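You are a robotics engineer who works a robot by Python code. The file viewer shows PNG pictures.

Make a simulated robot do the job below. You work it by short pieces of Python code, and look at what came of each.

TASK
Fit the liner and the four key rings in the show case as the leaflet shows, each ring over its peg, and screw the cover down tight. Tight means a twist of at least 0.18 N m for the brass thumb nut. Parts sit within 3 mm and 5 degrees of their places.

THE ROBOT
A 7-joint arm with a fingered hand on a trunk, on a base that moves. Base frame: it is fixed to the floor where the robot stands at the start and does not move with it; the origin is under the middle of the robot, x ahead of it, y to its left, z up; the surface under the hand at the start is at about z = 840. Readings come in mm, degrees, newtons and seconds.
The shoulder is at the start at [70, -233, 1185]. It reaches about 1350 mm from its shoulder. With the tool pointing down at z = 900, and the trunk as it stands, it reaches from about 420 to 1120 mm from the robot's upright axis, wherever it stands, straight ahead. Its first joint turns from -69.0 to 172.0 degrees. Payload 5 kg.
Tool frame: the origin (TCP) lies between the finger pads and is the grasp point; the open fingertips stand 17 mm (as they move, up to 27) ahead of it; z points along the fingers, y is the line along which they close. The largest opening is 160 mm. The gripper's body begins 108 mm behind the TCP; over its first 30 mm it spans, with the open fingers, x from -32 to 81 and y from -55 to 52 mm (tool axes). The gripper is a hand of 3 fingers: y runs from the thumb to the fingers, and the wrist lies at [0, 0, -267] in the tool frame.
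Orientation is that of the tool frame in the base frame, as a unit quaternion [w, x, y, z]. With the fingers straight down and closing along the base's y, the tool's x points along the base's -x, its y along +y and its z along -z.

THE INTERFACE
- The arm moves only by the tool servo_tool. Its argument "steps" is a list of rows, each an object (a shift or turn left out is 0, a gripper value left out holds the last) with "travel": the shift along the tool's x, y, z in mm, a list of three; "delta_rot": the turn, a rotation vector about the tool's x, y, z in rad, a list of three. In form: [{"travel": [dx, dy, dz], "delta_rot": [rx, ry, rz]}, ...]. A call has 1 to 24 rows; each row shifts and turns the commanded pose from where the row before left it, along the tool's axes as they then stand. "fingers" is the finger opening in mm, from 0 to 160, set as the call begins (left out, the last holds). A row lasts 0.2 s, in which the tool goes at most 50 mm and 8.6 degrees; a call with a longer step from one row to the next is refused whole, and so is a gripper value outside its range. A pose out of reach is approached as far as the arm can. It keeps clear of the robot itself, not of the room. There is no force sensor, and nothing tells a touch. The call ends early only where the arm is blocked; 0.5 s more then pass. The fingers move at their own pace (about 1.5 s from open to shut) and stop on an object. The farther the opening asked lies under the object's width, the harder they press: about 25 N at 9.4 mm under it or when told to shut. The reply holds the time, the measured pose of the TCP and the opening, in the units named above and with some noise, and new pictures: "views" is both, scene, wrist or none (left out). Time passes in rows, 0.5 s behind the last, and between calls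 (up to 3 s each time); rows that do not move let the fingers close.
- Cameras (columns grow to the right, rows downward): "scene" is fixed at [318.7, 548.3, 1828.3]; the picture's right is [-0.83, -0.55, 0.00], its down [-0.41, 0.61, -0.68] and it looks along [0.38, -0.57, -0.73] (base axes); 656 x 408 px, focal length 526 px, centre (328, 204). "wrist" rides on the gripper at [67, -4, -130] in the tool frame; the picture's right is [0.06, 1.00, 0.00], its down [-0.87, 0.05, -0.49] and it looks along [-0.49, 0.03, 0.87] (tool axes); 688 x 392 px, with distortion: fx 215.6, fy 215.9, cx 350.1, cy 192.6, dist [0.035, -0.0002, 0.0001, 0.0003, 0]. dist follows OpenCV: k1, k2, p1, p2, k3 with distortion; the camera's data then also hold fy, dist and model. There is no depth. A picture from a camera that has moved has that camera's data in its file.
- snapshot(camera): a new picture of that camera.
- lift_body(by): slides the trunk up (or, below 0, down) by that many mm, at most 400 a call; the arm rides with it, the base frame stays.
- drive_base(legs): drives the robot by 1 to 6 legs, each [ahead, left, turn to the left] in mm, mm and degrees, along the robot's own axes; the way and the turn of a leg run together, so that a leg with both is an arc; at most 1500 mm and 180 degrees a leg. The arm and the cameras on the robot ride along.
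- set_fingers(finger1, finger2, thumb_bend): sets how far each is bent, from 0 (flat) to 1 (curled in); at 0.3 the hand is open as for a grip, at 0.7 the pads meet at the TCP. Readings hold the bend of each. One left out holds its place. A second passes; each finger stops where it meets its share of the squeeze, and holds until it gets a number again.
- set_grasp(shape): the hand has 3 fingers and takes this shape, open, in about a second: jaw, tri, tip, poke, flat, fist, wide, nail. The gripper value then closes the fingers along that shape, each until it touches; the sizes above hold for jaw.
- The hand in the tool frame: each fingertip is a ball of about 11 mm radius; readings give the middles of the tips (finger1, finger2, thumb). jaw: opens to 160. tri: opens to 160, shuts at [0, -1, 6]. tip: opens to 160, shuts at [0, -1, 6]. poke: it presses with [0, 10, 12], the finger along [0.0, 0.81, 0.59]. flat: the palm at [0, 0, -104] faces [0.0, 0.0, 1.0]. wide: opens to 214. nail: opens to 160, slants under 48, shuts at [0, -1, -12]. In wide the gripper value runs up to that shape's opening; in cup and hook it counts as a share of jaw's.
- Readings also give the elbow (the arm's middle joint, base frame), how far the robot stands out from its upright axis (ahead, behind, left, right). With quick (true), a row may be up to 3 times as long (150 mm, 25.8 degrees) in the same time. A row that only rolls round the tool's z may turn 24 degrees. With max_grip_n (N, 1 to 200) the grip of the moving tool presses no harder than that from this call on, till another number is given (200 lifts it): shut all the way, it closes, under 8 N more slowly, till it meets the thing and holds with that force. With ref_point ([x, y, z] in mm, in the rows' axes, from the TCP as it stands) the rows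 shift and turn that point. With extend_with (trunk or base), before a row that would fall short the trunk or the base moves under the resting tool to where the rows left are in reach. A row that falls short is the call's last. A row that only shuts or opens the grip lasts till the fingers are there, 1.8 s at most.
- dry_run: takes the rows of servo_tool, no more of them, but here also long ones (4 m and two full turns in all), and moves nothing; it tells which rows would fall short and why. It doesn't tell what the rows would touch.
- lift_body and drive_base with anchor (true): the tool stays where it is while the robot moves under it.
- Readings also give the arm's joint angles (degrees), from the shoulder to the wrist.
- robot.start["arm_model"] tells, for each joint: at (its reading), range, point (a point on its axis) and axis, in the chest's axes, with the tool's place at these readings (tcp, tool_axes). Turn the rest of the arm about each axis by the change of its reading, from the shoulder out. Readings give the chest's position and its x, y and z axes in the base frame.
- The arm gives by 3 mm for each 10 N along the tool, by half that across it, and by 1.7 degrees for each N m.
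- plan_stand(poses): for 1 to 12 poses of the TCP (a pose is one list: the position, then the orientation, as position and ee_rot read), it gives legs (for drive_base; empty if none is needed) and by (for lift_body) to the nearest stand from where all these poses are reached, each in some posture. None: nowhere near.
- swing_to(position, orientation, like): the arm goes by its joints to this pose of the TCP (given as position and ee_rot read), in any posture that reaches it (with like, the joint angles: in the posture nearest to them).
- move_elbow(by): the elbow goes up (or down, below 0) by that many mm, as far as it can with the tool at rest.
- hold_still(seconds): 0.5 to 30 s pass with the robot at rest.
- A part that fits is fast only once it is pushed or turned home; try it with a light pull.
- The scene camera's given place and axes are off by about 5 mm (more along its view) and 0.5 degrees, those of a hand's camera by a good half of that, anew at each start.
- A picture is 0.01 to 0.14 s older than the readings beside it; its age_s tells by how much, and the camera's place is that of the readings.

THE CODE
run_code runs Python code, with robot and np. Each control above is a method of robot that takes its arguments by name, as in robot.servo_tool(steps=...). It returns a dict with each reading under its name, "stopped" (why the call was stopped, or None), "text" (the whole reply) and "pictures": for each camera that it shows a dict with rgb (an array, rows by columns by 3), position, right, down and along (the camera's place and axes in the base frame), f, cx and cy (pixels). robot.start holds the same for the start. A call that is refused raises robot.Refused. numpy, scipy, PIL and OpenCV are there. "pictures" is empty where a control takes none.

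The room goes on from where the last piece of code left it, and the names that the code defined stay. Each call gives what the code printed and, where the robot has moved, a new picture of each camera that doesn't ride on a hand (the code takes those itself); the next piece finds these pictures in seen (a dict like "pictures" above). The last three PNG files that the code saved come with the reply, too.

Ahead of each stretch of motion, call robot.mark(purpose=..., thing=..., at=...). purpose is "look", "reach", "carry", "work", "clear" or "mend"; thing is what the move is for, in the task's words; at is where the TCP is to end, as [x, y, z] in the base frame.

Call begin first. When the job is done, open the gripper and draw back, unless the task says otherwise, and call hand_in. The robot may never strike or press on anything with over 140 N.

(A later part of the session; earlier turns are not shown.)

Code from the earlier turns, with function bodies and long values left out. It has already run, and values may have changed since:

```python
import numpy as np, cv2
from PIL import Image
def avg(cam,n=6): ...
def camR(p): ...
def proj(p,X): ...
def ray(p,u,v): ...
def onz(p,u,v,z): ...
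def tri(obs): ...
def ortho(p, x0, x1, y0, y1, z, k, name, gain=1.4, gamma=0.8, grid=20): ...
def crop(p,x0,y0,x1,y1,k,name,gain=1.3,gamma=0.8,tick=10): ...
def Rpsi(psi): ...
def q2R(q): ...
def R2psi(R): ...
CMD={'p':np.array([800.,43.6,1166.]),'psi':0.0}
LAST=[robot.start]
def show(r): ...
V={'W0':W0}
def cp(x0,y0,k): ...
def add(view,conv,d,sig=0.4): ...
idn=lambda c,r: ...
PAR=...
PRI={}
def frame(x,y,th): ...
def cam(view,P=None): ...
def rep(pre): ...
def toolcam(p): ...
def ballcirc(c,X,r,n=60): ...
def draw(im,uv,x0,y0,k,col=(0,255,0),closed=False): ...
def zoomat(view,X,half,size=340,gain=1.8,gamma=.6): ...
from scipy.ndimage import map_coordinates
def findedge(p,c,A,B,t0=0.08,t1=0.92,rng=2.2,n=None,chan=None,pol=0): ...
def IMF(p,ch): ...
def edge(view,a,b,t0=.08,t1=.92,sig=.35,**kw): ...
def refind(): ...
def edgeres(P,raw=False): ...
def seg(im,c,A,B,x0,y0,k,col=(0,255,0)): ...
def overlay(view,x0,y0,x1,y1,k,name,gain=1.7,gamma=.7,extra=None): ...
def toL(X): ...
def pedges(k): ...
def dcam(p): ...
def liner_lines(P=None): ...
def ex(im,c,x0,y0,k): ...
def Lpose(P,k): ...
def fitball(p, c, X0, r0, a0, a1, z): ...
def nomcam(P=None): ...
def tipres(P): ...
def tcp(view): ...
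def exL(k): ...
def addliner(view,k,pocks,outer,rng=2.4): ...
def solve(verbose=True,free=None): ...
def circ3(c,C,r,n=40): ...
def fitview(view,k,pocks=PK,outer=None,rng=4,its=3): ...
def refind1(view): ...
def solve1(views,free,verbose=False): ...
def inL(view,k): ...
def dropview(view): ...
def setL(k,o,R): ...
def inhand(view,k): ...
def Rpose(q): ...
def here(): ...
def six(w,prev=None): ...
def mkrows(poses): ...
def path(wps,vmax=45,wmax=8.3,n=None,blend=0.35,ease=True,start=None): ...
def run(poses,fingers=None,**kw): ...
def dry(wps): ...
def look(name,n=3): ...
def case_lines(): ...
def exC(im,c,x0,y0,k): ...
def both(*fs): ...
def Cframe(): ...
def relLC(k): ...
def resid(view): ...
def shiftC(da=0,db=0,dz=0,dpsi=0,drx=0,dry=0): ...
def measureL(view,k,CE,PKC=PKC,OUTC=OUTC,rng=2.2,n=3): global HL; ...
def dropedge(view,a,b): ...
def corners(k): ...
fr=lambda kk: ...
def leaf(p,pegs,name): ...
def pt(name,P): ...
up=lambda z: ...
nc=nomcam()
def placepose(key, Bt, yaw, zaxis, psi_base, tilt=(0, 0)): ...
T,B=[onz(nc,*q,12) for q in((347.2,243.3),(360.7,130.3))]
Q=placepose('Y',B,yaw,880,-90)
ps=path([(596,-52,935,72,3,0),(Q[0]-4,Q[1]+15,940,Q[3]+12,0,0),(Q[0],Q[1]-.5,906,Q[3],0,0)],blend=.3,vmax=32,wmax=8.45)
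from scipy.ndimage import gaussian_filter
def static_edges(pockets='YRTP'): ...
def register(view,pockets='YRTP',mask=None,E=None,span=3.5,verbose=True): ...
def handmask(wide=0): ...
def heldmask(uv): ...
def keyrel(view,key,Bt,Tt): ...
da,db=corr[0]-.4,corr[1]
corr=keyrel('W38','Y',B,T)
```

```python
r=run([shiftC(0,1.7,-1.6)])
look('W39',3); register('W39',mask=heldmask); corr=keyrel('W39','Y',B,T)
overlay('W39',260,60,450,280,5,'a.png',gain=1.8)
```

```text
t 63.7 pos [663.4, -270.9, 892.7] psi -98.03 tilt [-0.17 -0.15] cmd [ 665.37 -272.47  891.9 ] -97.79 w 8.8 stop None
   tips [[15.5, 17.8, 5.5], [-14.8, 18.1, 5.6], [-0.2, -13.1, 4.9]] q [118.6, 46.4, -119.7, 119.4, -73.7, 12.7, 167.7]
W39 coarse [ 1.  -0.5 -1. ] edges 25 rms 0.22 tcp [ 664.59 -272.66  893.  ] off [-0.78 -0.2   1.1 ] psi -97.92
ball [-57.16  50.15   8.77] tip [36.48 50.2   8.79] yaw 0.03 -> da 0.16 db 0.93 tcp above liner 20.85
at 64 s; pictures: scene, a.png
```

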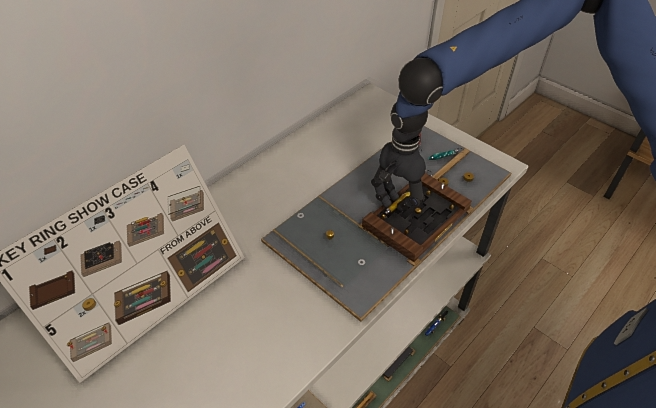

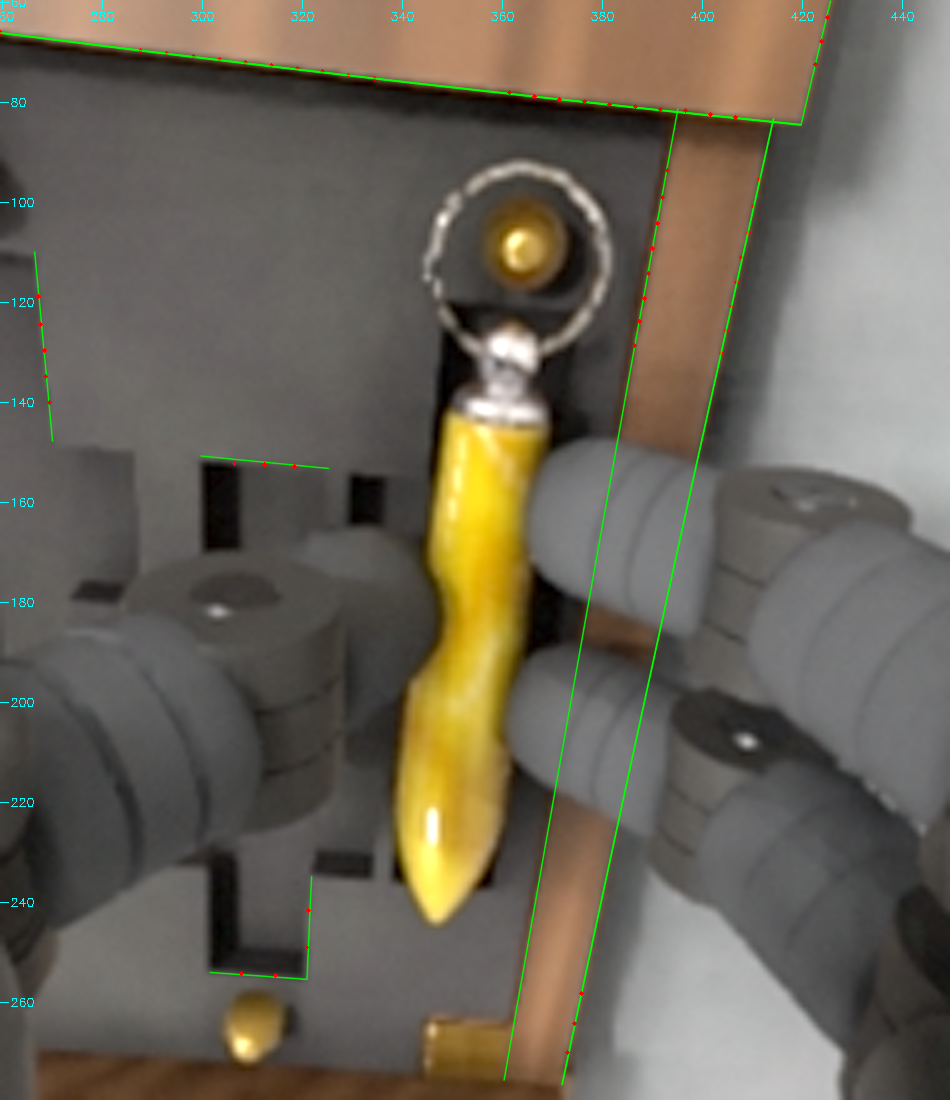

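```python
r=run([shiftC(0,.7,-.8)])
r=run([here()],fingers=22)
look('W40',3); register('W40',mask=heldmask)
overlay('W40',260,60,450,280,6,'a.png',gain=1.8)
V['S7']=avg('scene',6)
ortho(cam('S7'),500,820,-640,-400,859,4,'b.png')
```

```text
t 63.9 pos [663.4, -270.9, 892.6] psi -98.03 tilt [-0.17 -0.15] cmd [ 666.06 -272.59  891.1 ] -97.79 w 8.8 stop None
   tips [[15.5, 17.8, 5.5], [-14.8, 18.1, 5.6], [-0.2, -13.1, 4.9]] q [118.6, 46.4, -119.7, 119.4, -73.7, 12.7, 167.7]
t 65.1 pos [663.3, -270.9, 892.8] psi -98.03 tilt [-0.17 -0.15] cmd [ 666.06 -272.59  891.1 ] -97.79 w 21.4 stop None
   tips [[15.1, 22.7, 6.2], [-15.0, 22.1, 7.0], [0.8, -22.9, 5.6]] q [118.6, 46.4, -119.7, 119.4, -73.7, 12.7, 167.7]
W40 coarse [ 1.  -0.5 -1. ] edges 24 rms 0.23 tcp [ 664.6  -272.71  892.94] off [-1.45 -0.12  1.84] psi -97.92
at 65 s; pictures: scene, a.png, b.png
```

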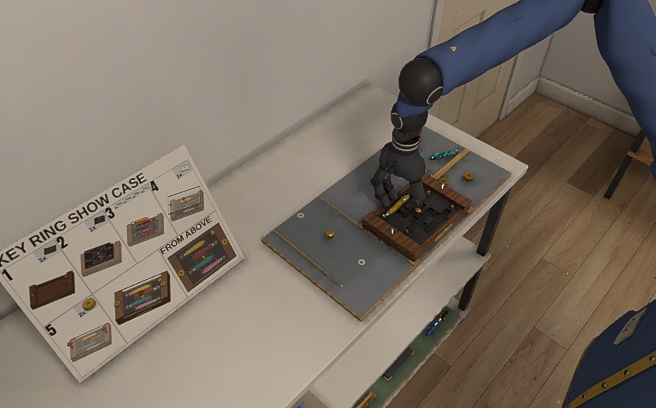

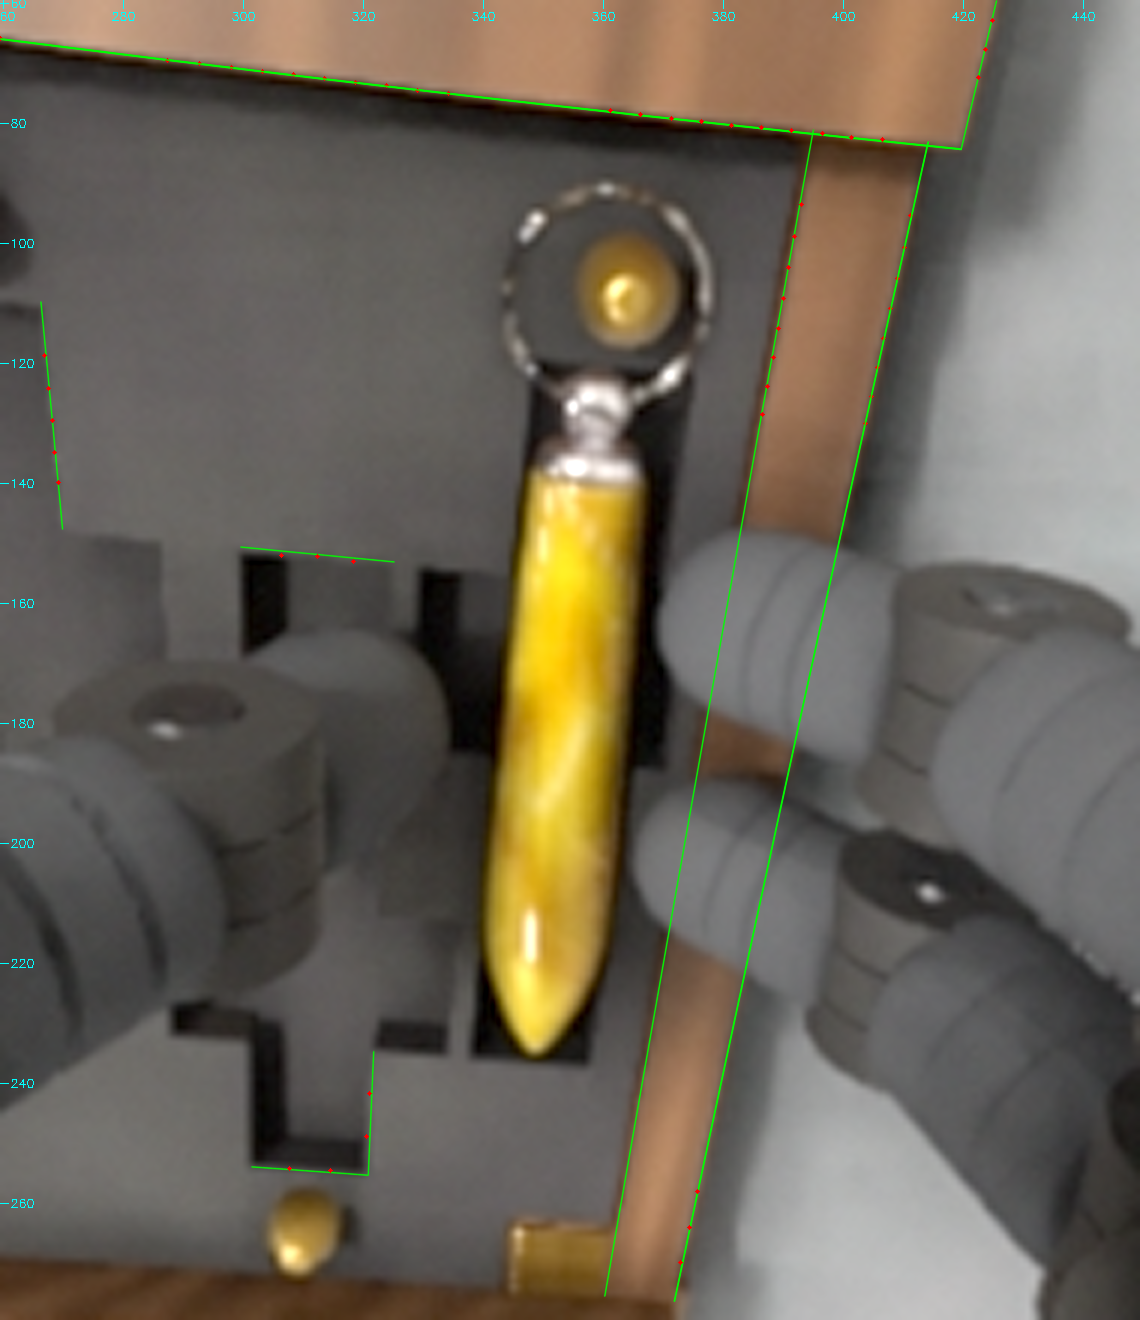

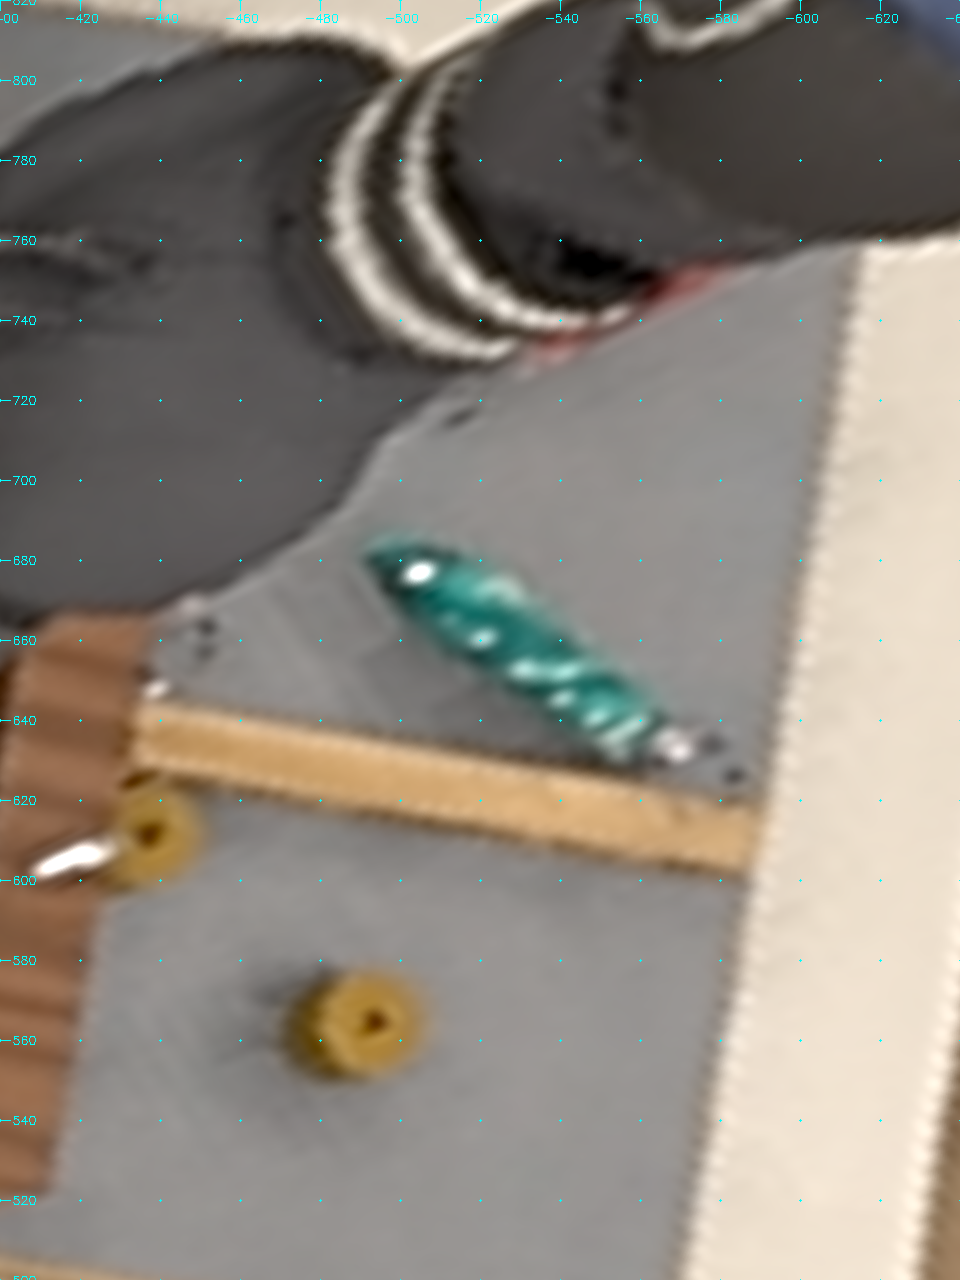

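```python
ortho(cam('S6'),560,820,-640,-400,859,4.5,'c.png')
robot.mark(purpose='clear',thing='yellow key ring',at=[668,-280,940])
h=here(); r=run([h+[0,0,8,0,0,0],h+[0,0,26,0,0,0],h+[4,-12,46,3,0,0]])
robot.mark(purpose='reach',thing='red key ring',at=[744,-545,853])
r=robot.set_grasp(shape='nail'); LAST.append(r)
r=run(path([(735,-520,938,-66),(744,-545,895,-64)],vmax=40),fingers=28,max_grip_n=25)
look('W41',3)
crop(V['W41'],150,0,550,330,3,'a.png',gain=1.4,tick=20)
ortho(cam('W41'),690,810,-630,-470,859,8,'b.png',grid=10,gain=1.3)
```

```text
t 66.2 pos [667.1, -282.1, 939.6] psi -94.94 tilt [-0.06  0.41] cmd [ 670.06 -284.59  937.1 ] -94.79 w 21.0 stop None
   tips [[15.1, 22.7, 6.2], [-15.0, 22.1, 7.0], [0.8, -22.9, 5.6]] q [122.4, 47.3, -119.0, 118.5, -76.1, 16.7, 162.6]
t 69.3 pos [742.9, -545.8, 898.8] psi -64.11 tilt [-0.19  0.12] cmd [ 744. -545.  895.] -64.0 w 40.8 stop None
   tips [[14.8, 25.3, -11.5], [-15.1, 25.2, -11.6], [0.9, -31.4, -12.9]] q [124.2, 58.5, -131.0, 96.9, -77.0, 15.5, 98.0]
at 69 s; pictures: scene, c.png, a.png, b.png
```

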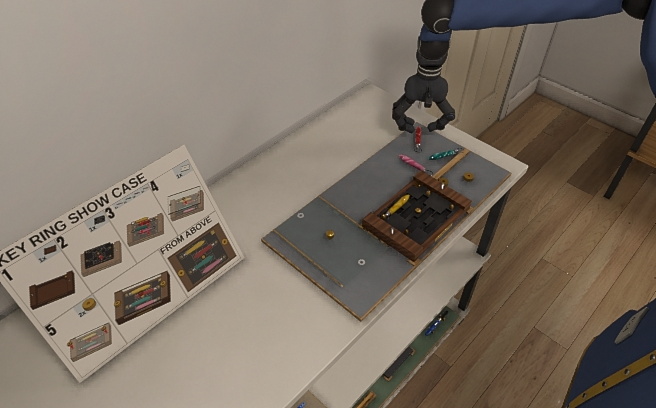

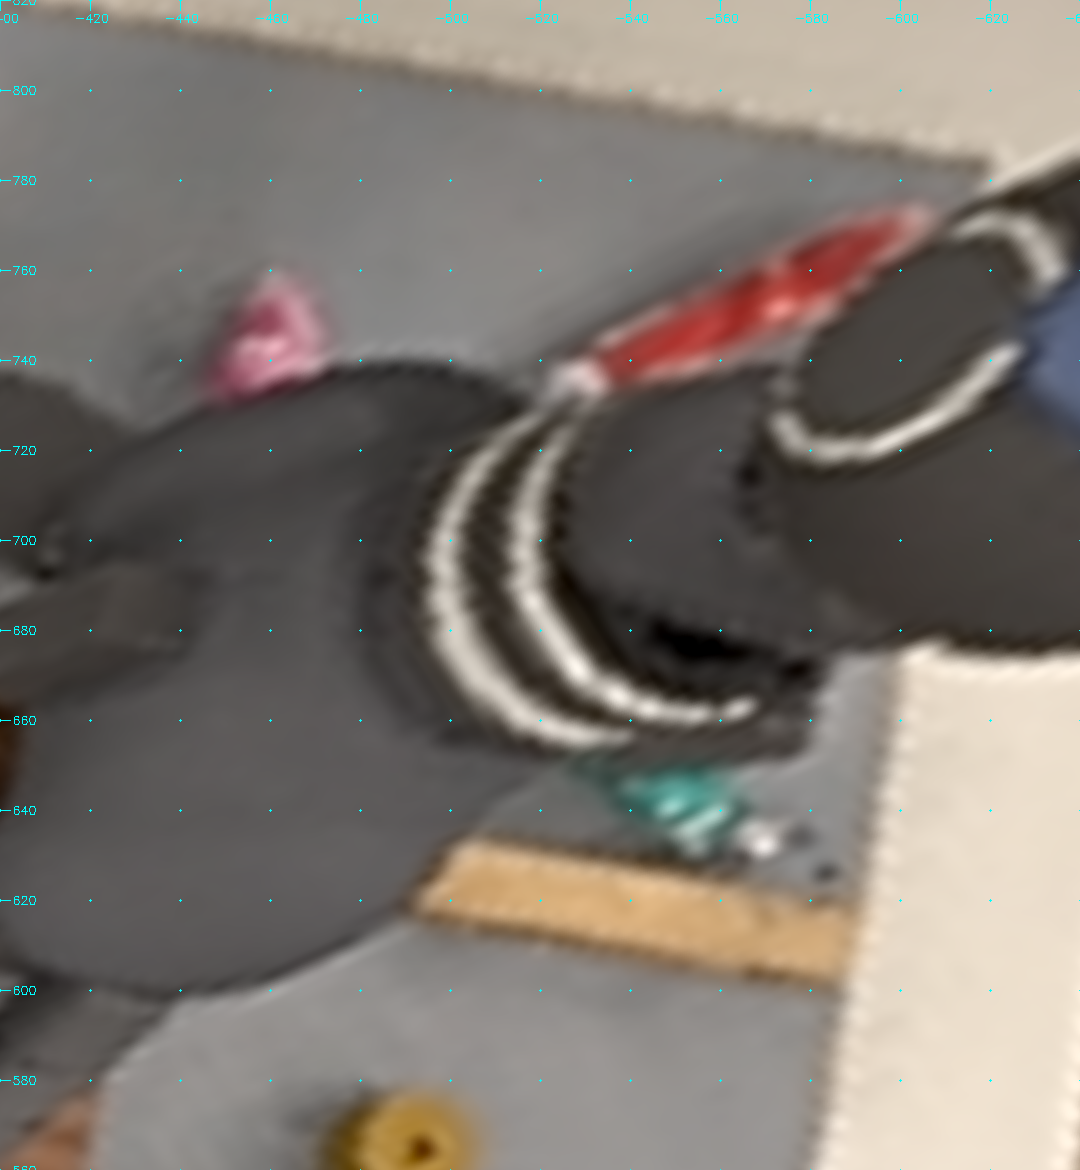

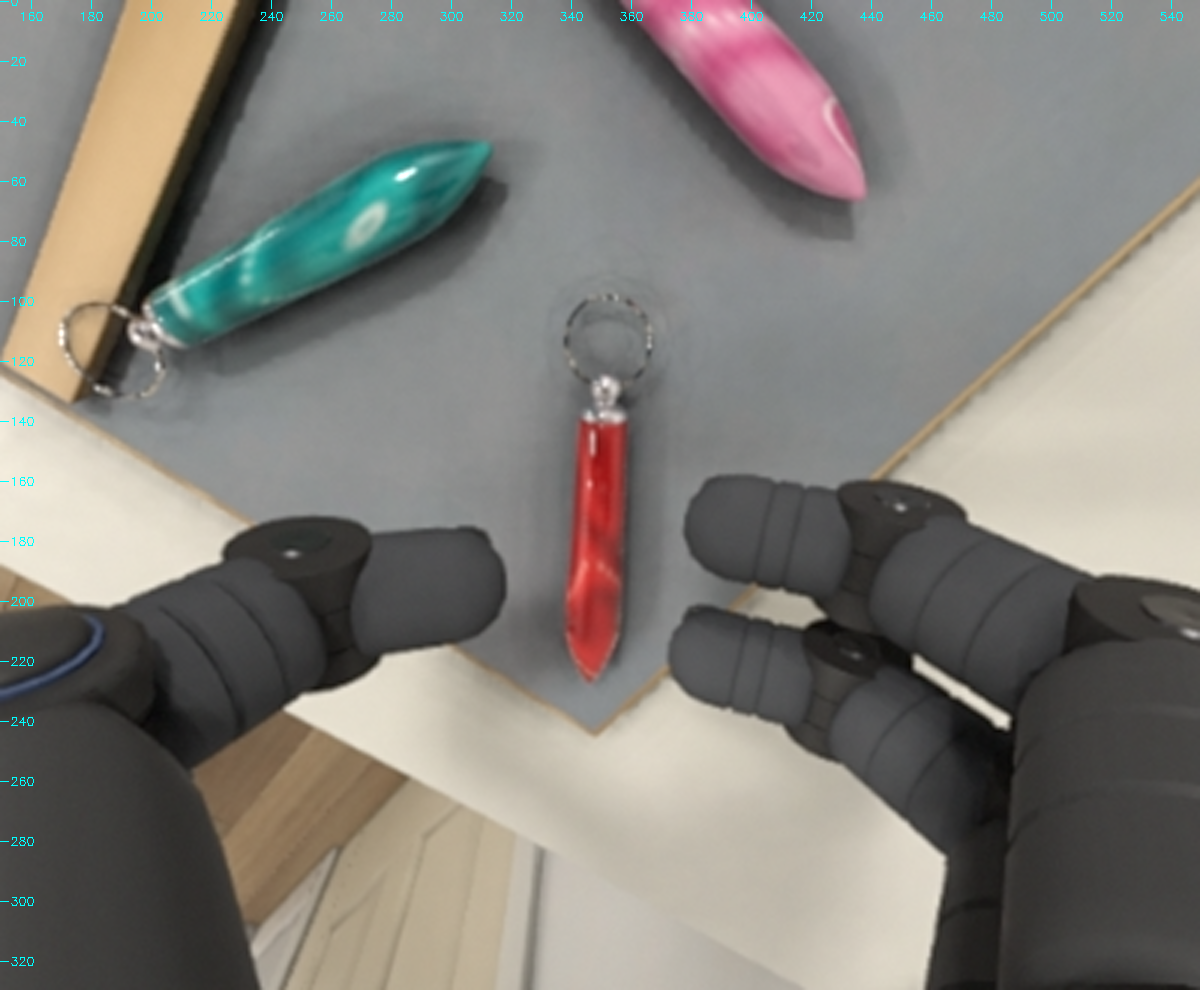

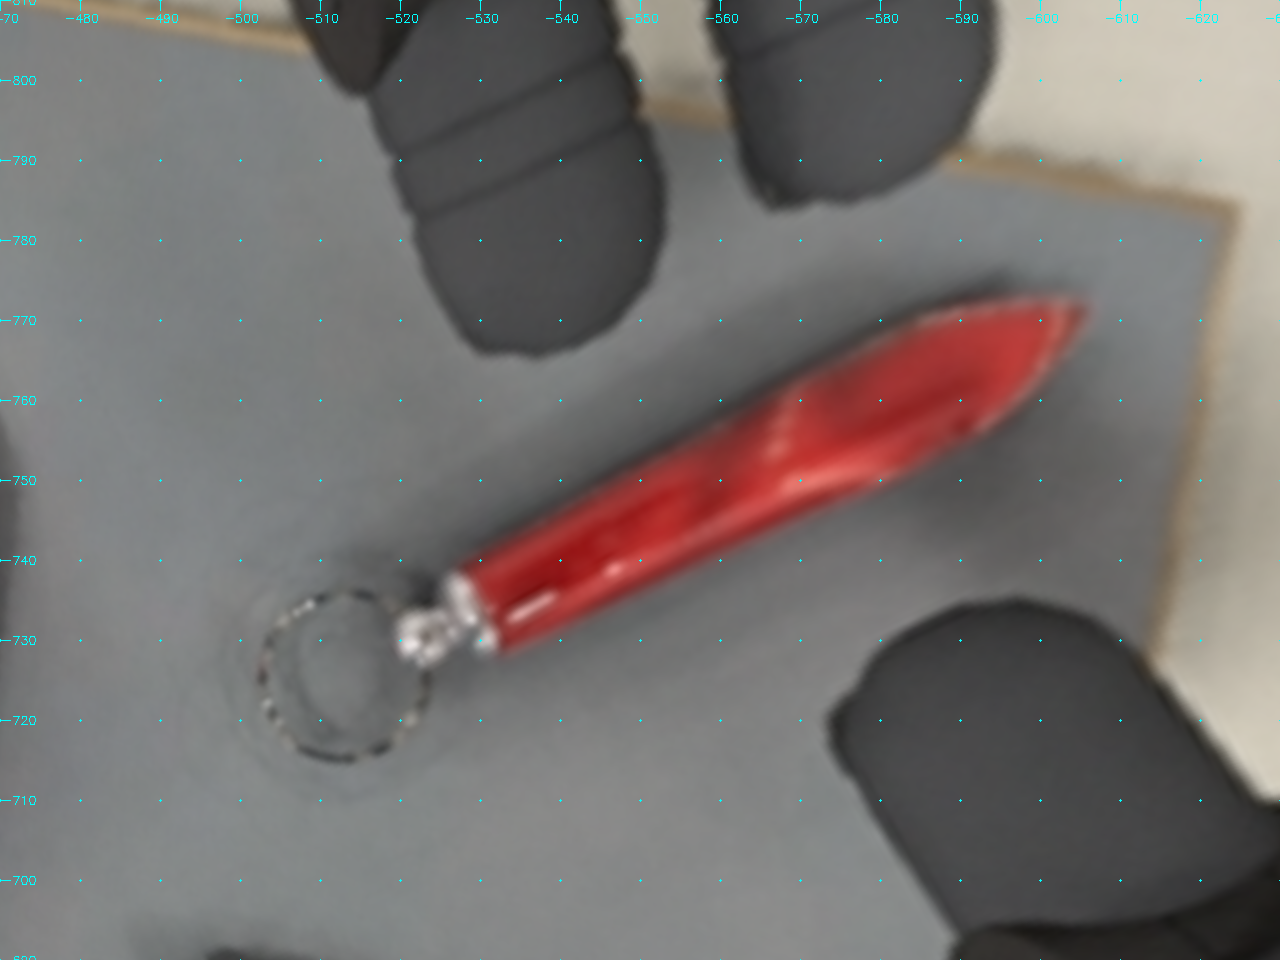

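```python
p_,R_=tcp('W41'); print(p_,p_-CMD['p'])
c=cam('W40'); f=cp(260,60,6); Ty,By=[onz(c,*f(*q),872.6) for q in((533,1055),(598,408))]; o,R=Lpose(PAR,'@11'); print('yellow',R.T@(Ty-o),R.T@(By-o),np.linalg.norm(Ty-By))
x,y=742.6,-544.2
r=run([(x,y,886,-63.6),(x,y,872,-63.6),(x,y,859,-63.6),(x,y,852.5,-63.6),(x,y,849.5,-63.6)],fingers=25)
look('W42',3); p_,R_=tcp('W42'); print(p_,p_-CMD['p'],R2psi(R_))
crop(V['W42'],270,80,430,290,6,'a.png',gain=1.6)
```

```text
[ 743.59 -546.95  899.31] [-0.41 -1.95  4.31]
yellow [35.15 50.93  0.27] [-56.88  49.49   0.46] 92.04409420403238
t 71.2 pos [740.8, -541.9, 850.7] psi -63.70 tilt [-0.04  0.16] cmd [ 742.6 -544.2  849.5] -63.6 w 25.1 stop None
   tips [[14.7, 23.0, -12.6], [-15.2, 23.2, -12.5], [0.7, -24.0, -13.2]] q [120.1, 59.1, -130.6, 97.3, -73.9, 12.8, 98.4]
[ 741.67 -544.17  852.58] [-0.93  0.03  3.08] -63.59556408653684
at 71 s; pictures: scene, a.png
```

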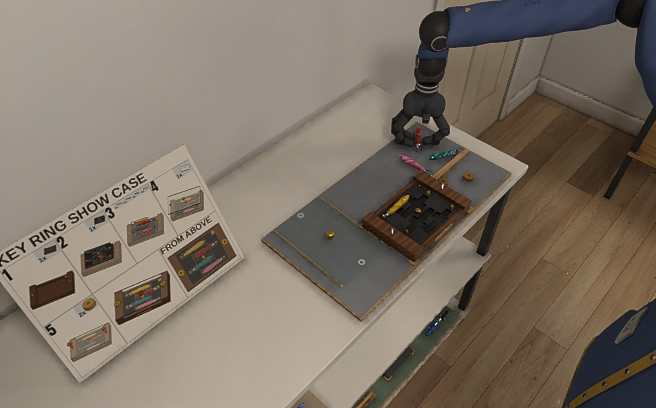

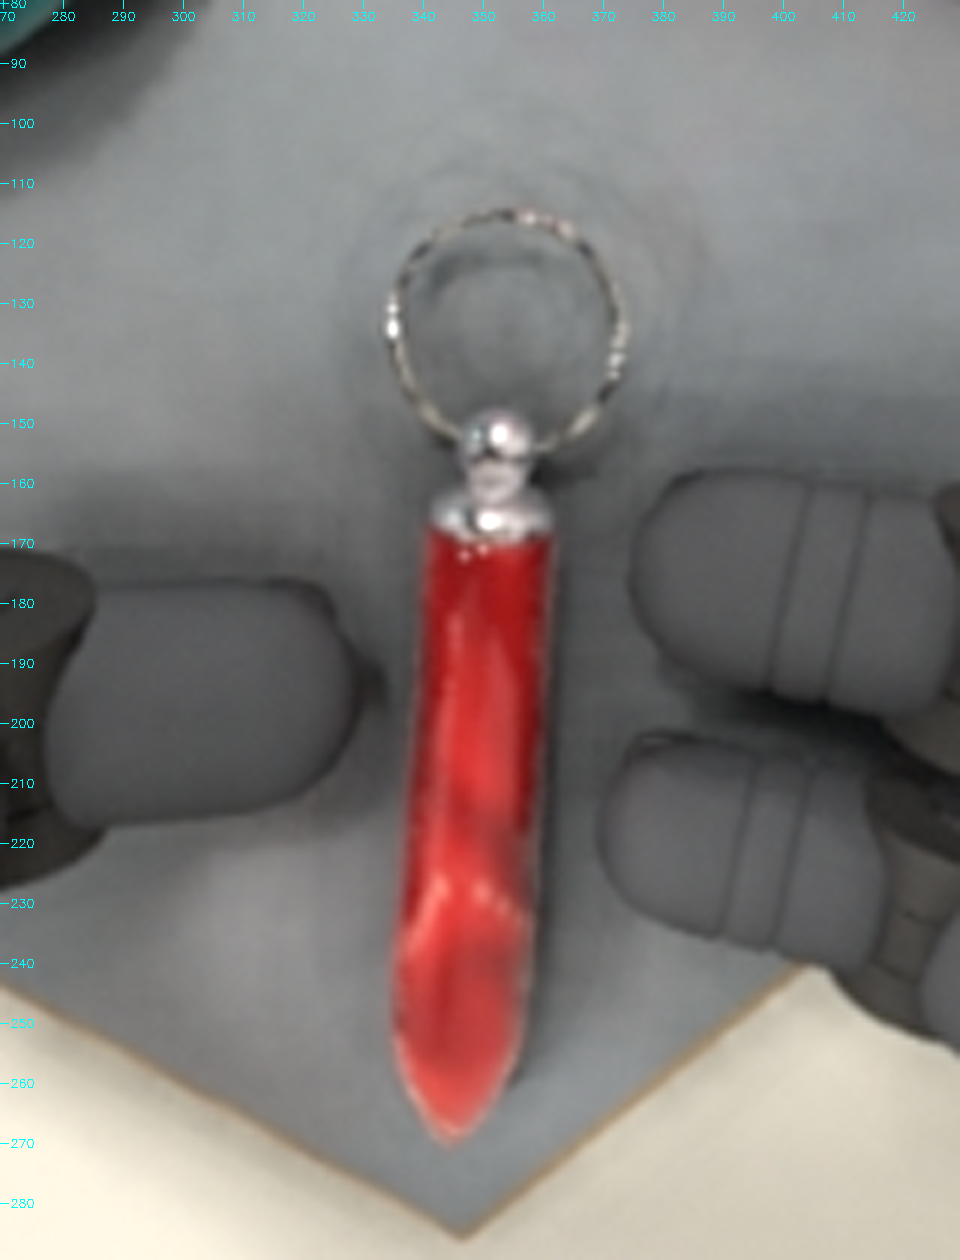

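```python
def lens(tip,ball,zs):
    for z in zs:
        T,B=[onz(nc,*q,z) for q in(tip,ball)]; print(z,T,B,'%.2f'%np.linalg.norm(T-B),'yaw %.2f'%np.degrees(np.arctan2(*(B-T)[1::-1])))
lens((344.3,270.3),(352,153.7),(-8,-6,-4,-2))
f=cp(270,50,6); print('first yellow try'); lens(f(441,1147),f(484,456),(9,11,13))
f=cp(250,50,5); print('second yellow try'); lens(f(487,973),f(562,403),(9,11,13))
c=cam('W41'); f=cp(150,0,3)
print(tri([(c,*f(594,735)),(cam('W42'),*cp(270,80,6)(463,1240))]))
```

```text
-8 [-68.97  -0.98  -8.  ] [25.34 -1.31 -8.  ] 94.31 yaw -0.20
-6 [-71.29  -0.91  -6.  ] [24.64 -1.25 -6.  ] 95.93 yaw -0.20
-4 [-73.61  -0.84  -4.  ] [23.94 -1.18 -4.  ] 97.55 yaw -0.20
-2 [-75.92  -0.77  -2.  ] [23.25 -1.12 -2.  ] 99.17 yaw -0.20
first yellow try
9 [-54.42  -3.15   9.  ] [36.94 -3.06  9.  ] 91.36 yaw 0.06
11 [-56.22  -3.12  11.  ] [36.51 -3.03 11.  ] 92.73 yaw 0.06
13 [-58.03  -3.09  13.  ] [36.07 -3.   13.  ] 94.10 yaw 0.06
second yellow try
9 [-57.9    0.21   9.  ] [34.67  4.24  9.  ] 92.66 yaw 2.49
11 [-59.76   0.29  11.  ] [34.2   4.38 11.  ] 94.05 yaw 2.49
13 [-61.61   0.37  13.  ] [33.73  4.52 13.  ] 95.44 yaw 2.49
(array([ 785.4 , -627.64,  854.99]), [array([ 0.12, -0.  ]), array([-0.15,  0.  ])])
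at 71 s; pictures: none, as the robot has not moved
```

```python
r=run([here()],fingers=0,max_grip_n=5)
look('W43',2)
sep=np.mean([t[1] for t in r['fingertips'][:2]])-r['fingertips'][2][1]; print('sep',sep)
if sep<36:
    robot.mark(purpose='carry',thing='red key ring',at=[627,-322,874])
    r=run([up(4),up(10),up(16)])
    look('W44',3)
    a=crop(V['W43'],290,90,420,290,5,None,gain=1.6); b=crop(V['W44'],290,90,420,290,5,None,gain=1.6)
    Image.fromarray(np.hstack([a,b])).save('a.png')
else: crop(V['W43'],290,90,420,290,5,'a.png',gain=1.6)
```

```text
t 72.7 pos [740.8, -541.9, 850.6] psi -63.70 tilt [-0.04  0.16] cmd [ 742.6 -544.2  849.5] -63.6 w 9.0 stop None
   tips [[14.8, 13.7, -12.3], [-15.1, 14.6, -11.9], [-0.2, -18.4, -14.0]] q [120.1, 59.1, -130.6, 97.3, -73.9, 12.8, 98.4]
sep 32.55
t 73.7 pos [742.0, -542.9, 866.9] psi -63.60 tilt [-0.13  0.22] cmd [ 742.6 -544.2  865.5] -63.6 w 8.4 stop None
   tips [[14.8, 13.7, -12.3], [-15.1, 14.6, -11.9], [0.7, -17.8, -12.3]] q [121.8, 58.9, -131.2, 97.4, -74.6, 13.7, 98.3]
at 74 s; pictures: scene, a.png
```

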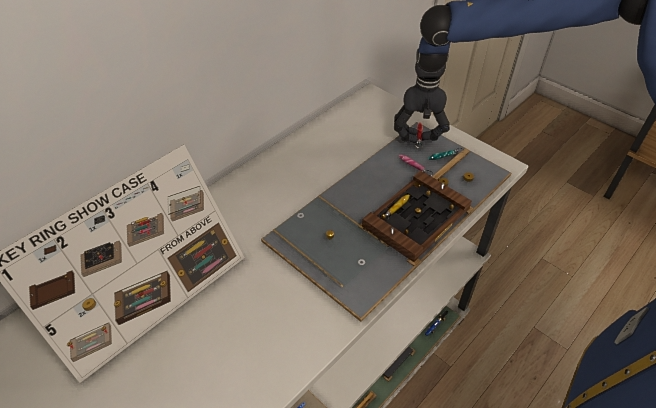

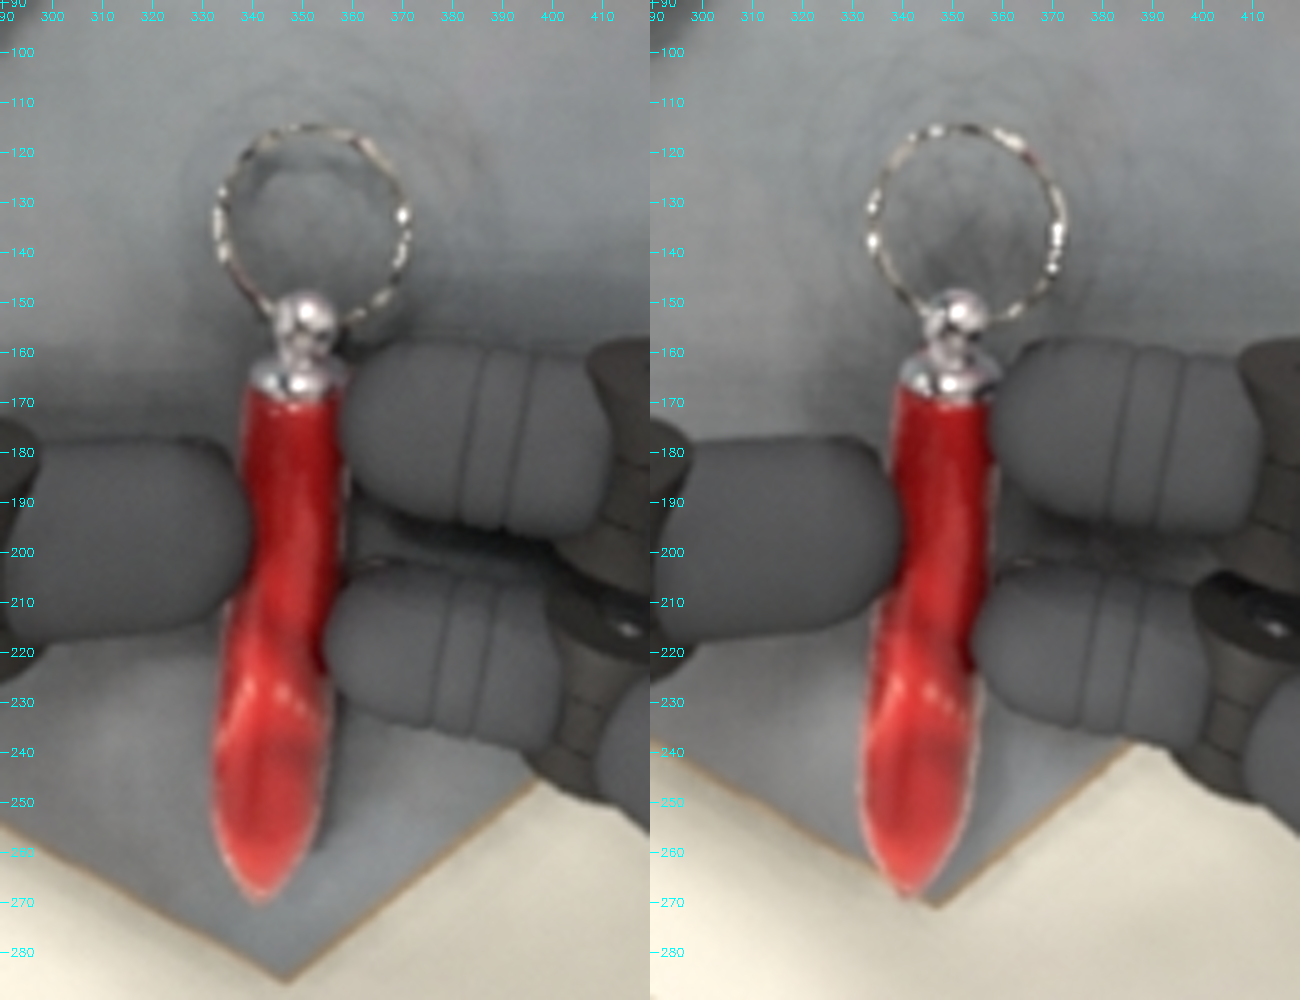

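```python
print(here())
```

```text
[ 742.6 -544.2  865.5  -63.6    0.     0. ]
at 74 s; pictures: none, as the robot has not moved
```

```python
lens((341.3,269.4),(351.0,153.4),[-9,-8,-7,-6])
Bt=onz(nc,351.0,153.4,-7.5); Tt=onz(nc,341.3,269.4,-9)
print(Bt,Tt,np.linalg.norm(Bt-Tt))
yaw=np.degrees(np.arctan2(*(Bt-Tt)[1::-1])); print(yaw)
q=placepose('R',Bt,yaw,872.1-7.3+4,90); print(q)
crop(V['W44'],230,90,470,330,4,'a.png')
print(LAST[-1]['text'])
print(Lpose(PAR,'@11'))
dry([[742.6,-530,930,-50],[q[0]+10,q[1]-30,935,60],[q[0],q[1],900,q[3]],q])
```

```text
-9 [-66.96  -3.35  -9.  ] [25.83 -1.91 -9.  ] 92.80 yaw 0.89
-8 [-68.12  -3.34  -8.  ] [25.48 -1.88 -8.  ] 93.61 yaw 0.89
-7 [-69.27  -3.32  -7.  ] [25.13 -1.86 -7.  ] 94.41 yaw 0.89
-6 [-70.42  -3.31  -6.  ] [24.79 -1.83 -6.  ] 95.22 yaw 0.89
[25.31 -1.87 -7.5 ] [-66.96  -3.35  -9.  ] 92.29562100939788
0.9206170770824454
[ 624.69 -321.56  861.3    80.99    0.      0.  ]
t: 73.7
position: [742.0, -542.9, 866.9]
ee_rot: [-0.002, 0.527, 0.85, 0.001]
width: 8.4
shape: nail
bend: [0.73, 0.73, 0.58]
fingertips: [[14.8, 13.7, -12.3], [-15.1, 14.6, -11.9], [0.7, -17.8, -12.3]]
joint angles: [121.8, 58.9, -131.2, 97.4, -74.6, 13.7, 98.3]
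elbow: [347.1, -700.9, 1330.0]
joints allow a turn about the tool's z of: [70.0, -270.0]
trunk travel left (down, up): [-575.0, 365.0]
robot x, y, heading: [-0.4, 4.0, -0.2]
stands out: [825.0, 280.0, 280.0, 804.0]
chest position: [5.9, -5.6, 1184.5]
chest axes: [[1.0, 0.0001, -0.0039], [0.0, 1.0, 0.0054], [0.0039, -0.0054, 1.0]]
(array([ 613.65, -287.43,  872.14]), array([[-0.17,  0.99, -0.  ],
       [-0.99, -0.17,  0.  ],
       [ 0.  ,  0.  ,  1.  ]]))
every row is in reach
at 74 s; pictures: scene, a.png
```

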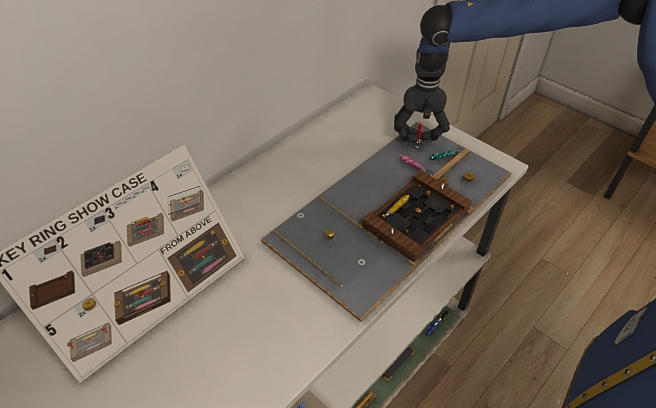

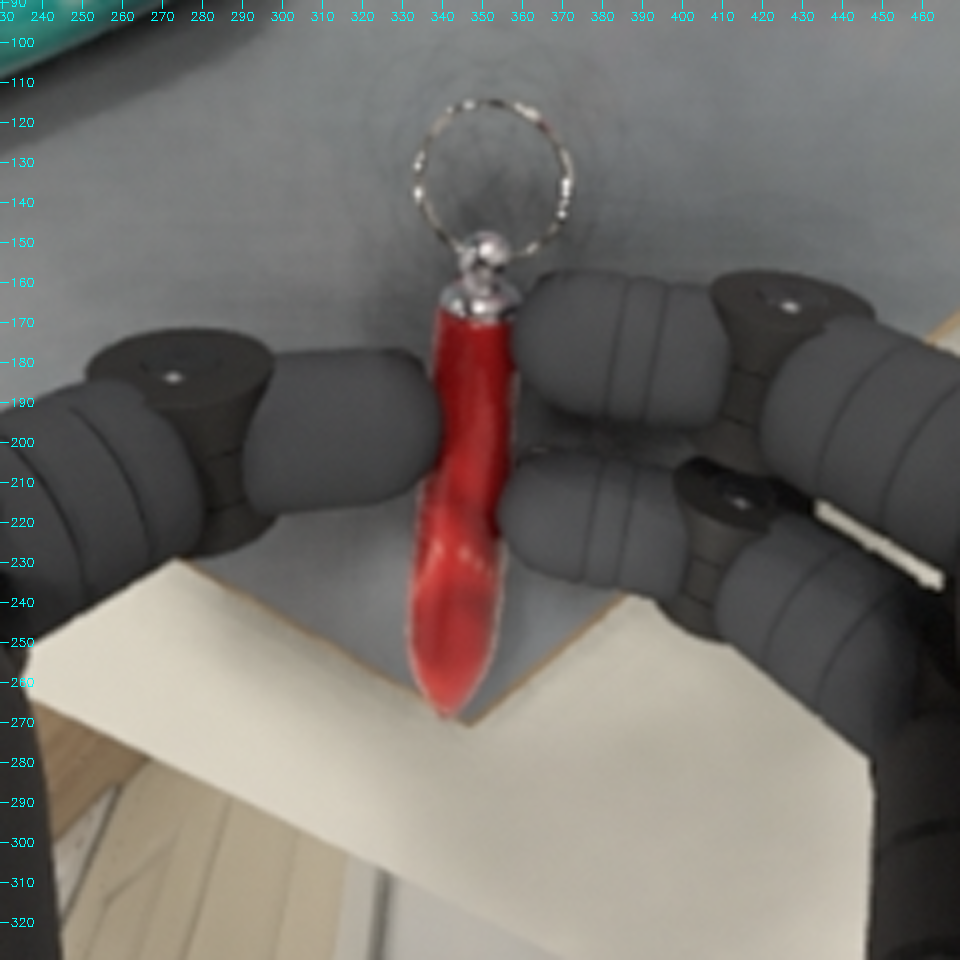

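```python
BtR,TtR=Bt.copy(),Tt.copy()
q=placepose('R',Bt,yaw,872.1-7.3+4,90); qR=q.copy()
robot.mark(purpose='carry',thing='red key ring',at=[q[0],q[1],873.0])
ps=path([[738,-530,925,-50],[q[0]+12,q[1]-35,935,62],[q[0],q[1],915,q[3]],[q[0],q[1],887,q[3]]],vmax=35)
print(len(ps))
r=run(ps)
look('W45'); crop(V['W45'],200,40,500,340,3,'a.png')
```

```text
20
t 78.2 pos [622.2, -319.2, 890.9] psi 80.51 tilt [-0.16  0.01] cmd [ 624.69 -321.56  887.  ] 80.99 w 8.4 stop None
   tips [[14.8, 13.7, -12.3], [-15.1, 12.3, -11.3], [0.7, -17.8, -12.3]] q [126.9, 50.4, -130.1, 124.6, -69.2, 12.8, -12.1]
at 78 s; pictures: scene, a.png
```

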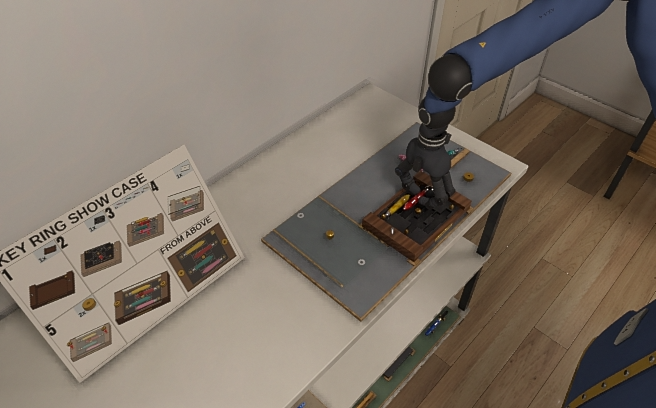

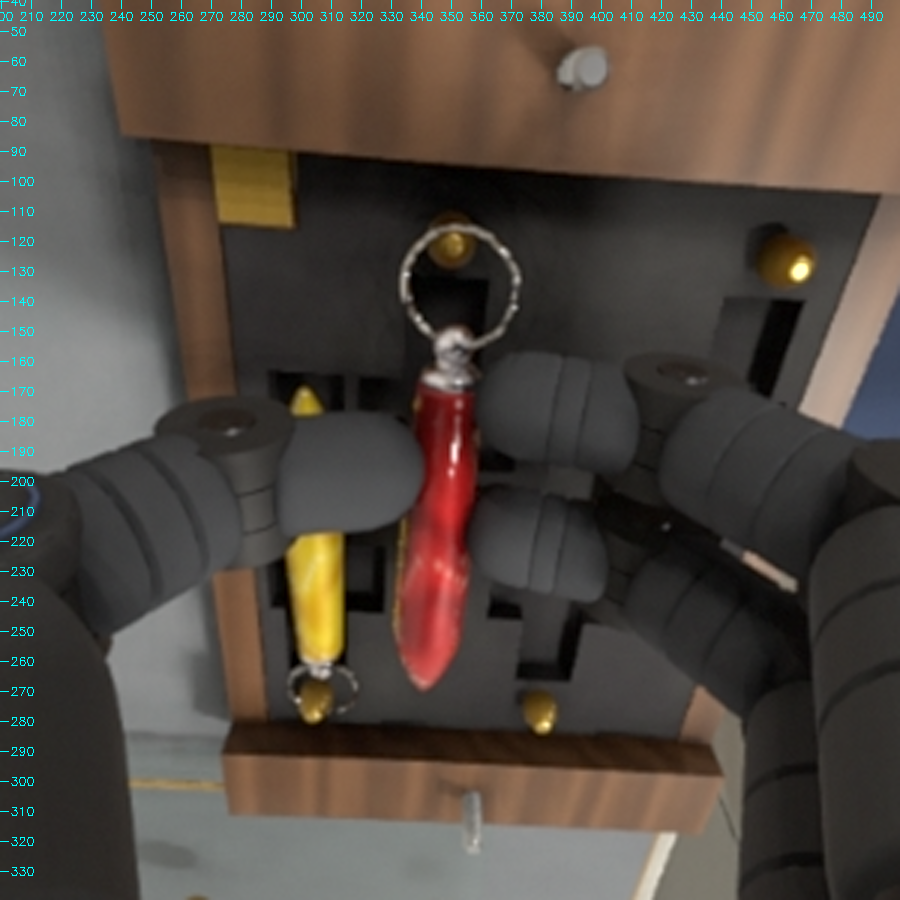

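```python
from matplotlib.path import Path as _P
```

```text
Traceback (most recent call last):
  File "code79", line 1, in <module>
    from matplotlib.path import Path as _P
ModuleNotFoundError: No module named 'matplotlib'
at 78 s; pictures: none, as the robot has not moved
```

```python
crop(V['W45'],0,0,688,392,2,'a.png')
```

```text
at 78 s; pictures: a.png
```

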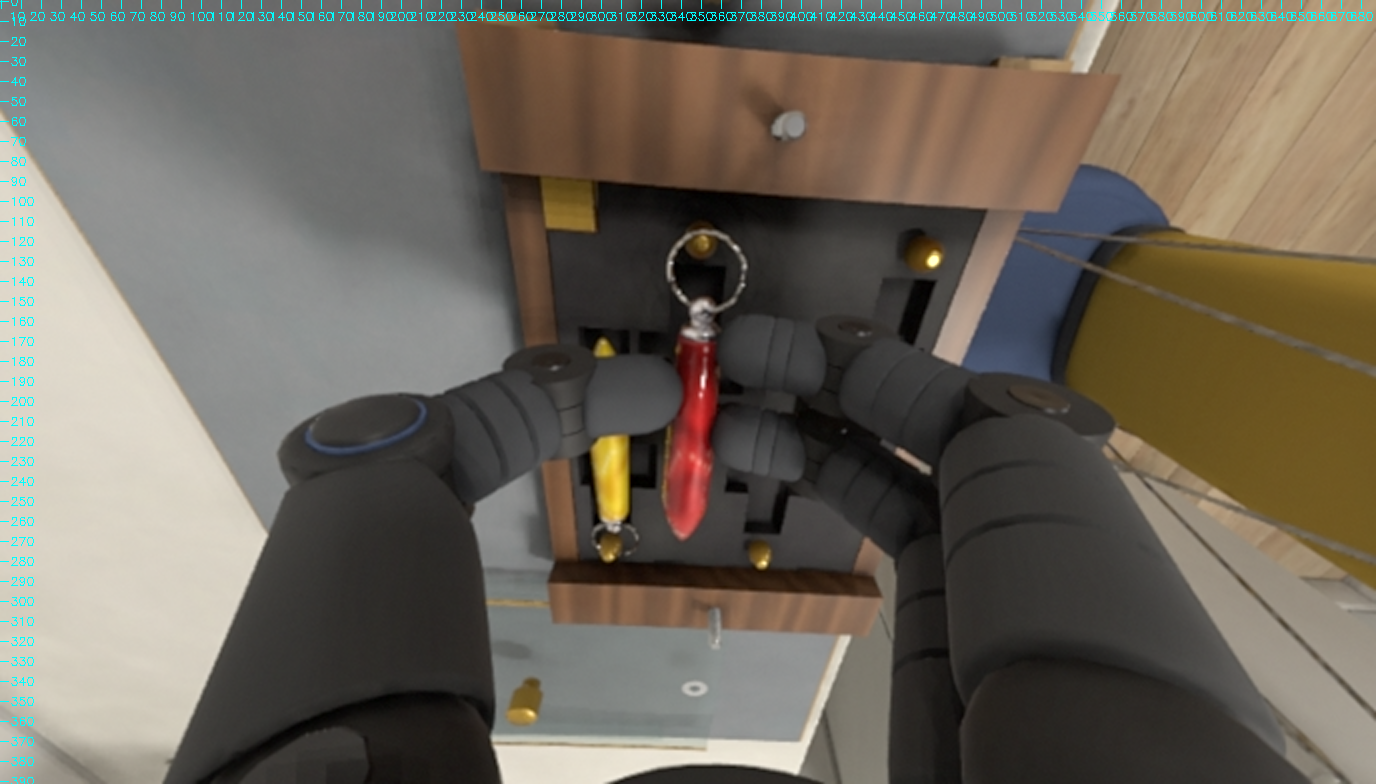

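```python
def polymask(polys):
    polys=[np.array(p_,np.float32) for p_ in polys]
    return lambda uv: np.array([any(cv2.pointPolygonTest(p_,(float(u),float(v)),False)>=0 for p_ in polys) for u,v in uv])
TH=[(75,392),(135,235),(150,200),(215,192),(255,168),(340,172),(345,218),(300,222),(280,235),(245,262),(255,392)]
FI=[(355,153),(450,153),(490,180),(560,195),(688,392),(428,392),(445,285),(400,245),(355,238)]
KEY=[(328,110),(378,110),(378,160),(360,275),(326,275)]
nailmask=polymask([TH,FI,KEY])
register('W45',pockets='TP',mask=nailmask)
keyrel('W45','R',BtR,TtR)
overlay('W45',220,10,570,330,3,'a.png',extra=both(exL('@11'),exC))
crop(V['W45'],310,100,400,280,6,'b.png')
```

```text
W45 coarse [-0.5 -1.  -1. ] edges 28 rms 0.14 tcp [ 623.46 -319.92  890.21] off [-1.23  1.64  3.21] psi 80.61
ball [55.65 17.41 25.44] tip [-36.63  18.08  27.01] yaw -0.42 -> da 1.35 db 1.40 tcp above liner 18.06
at 78 s; pictures: a.png, b.png
```

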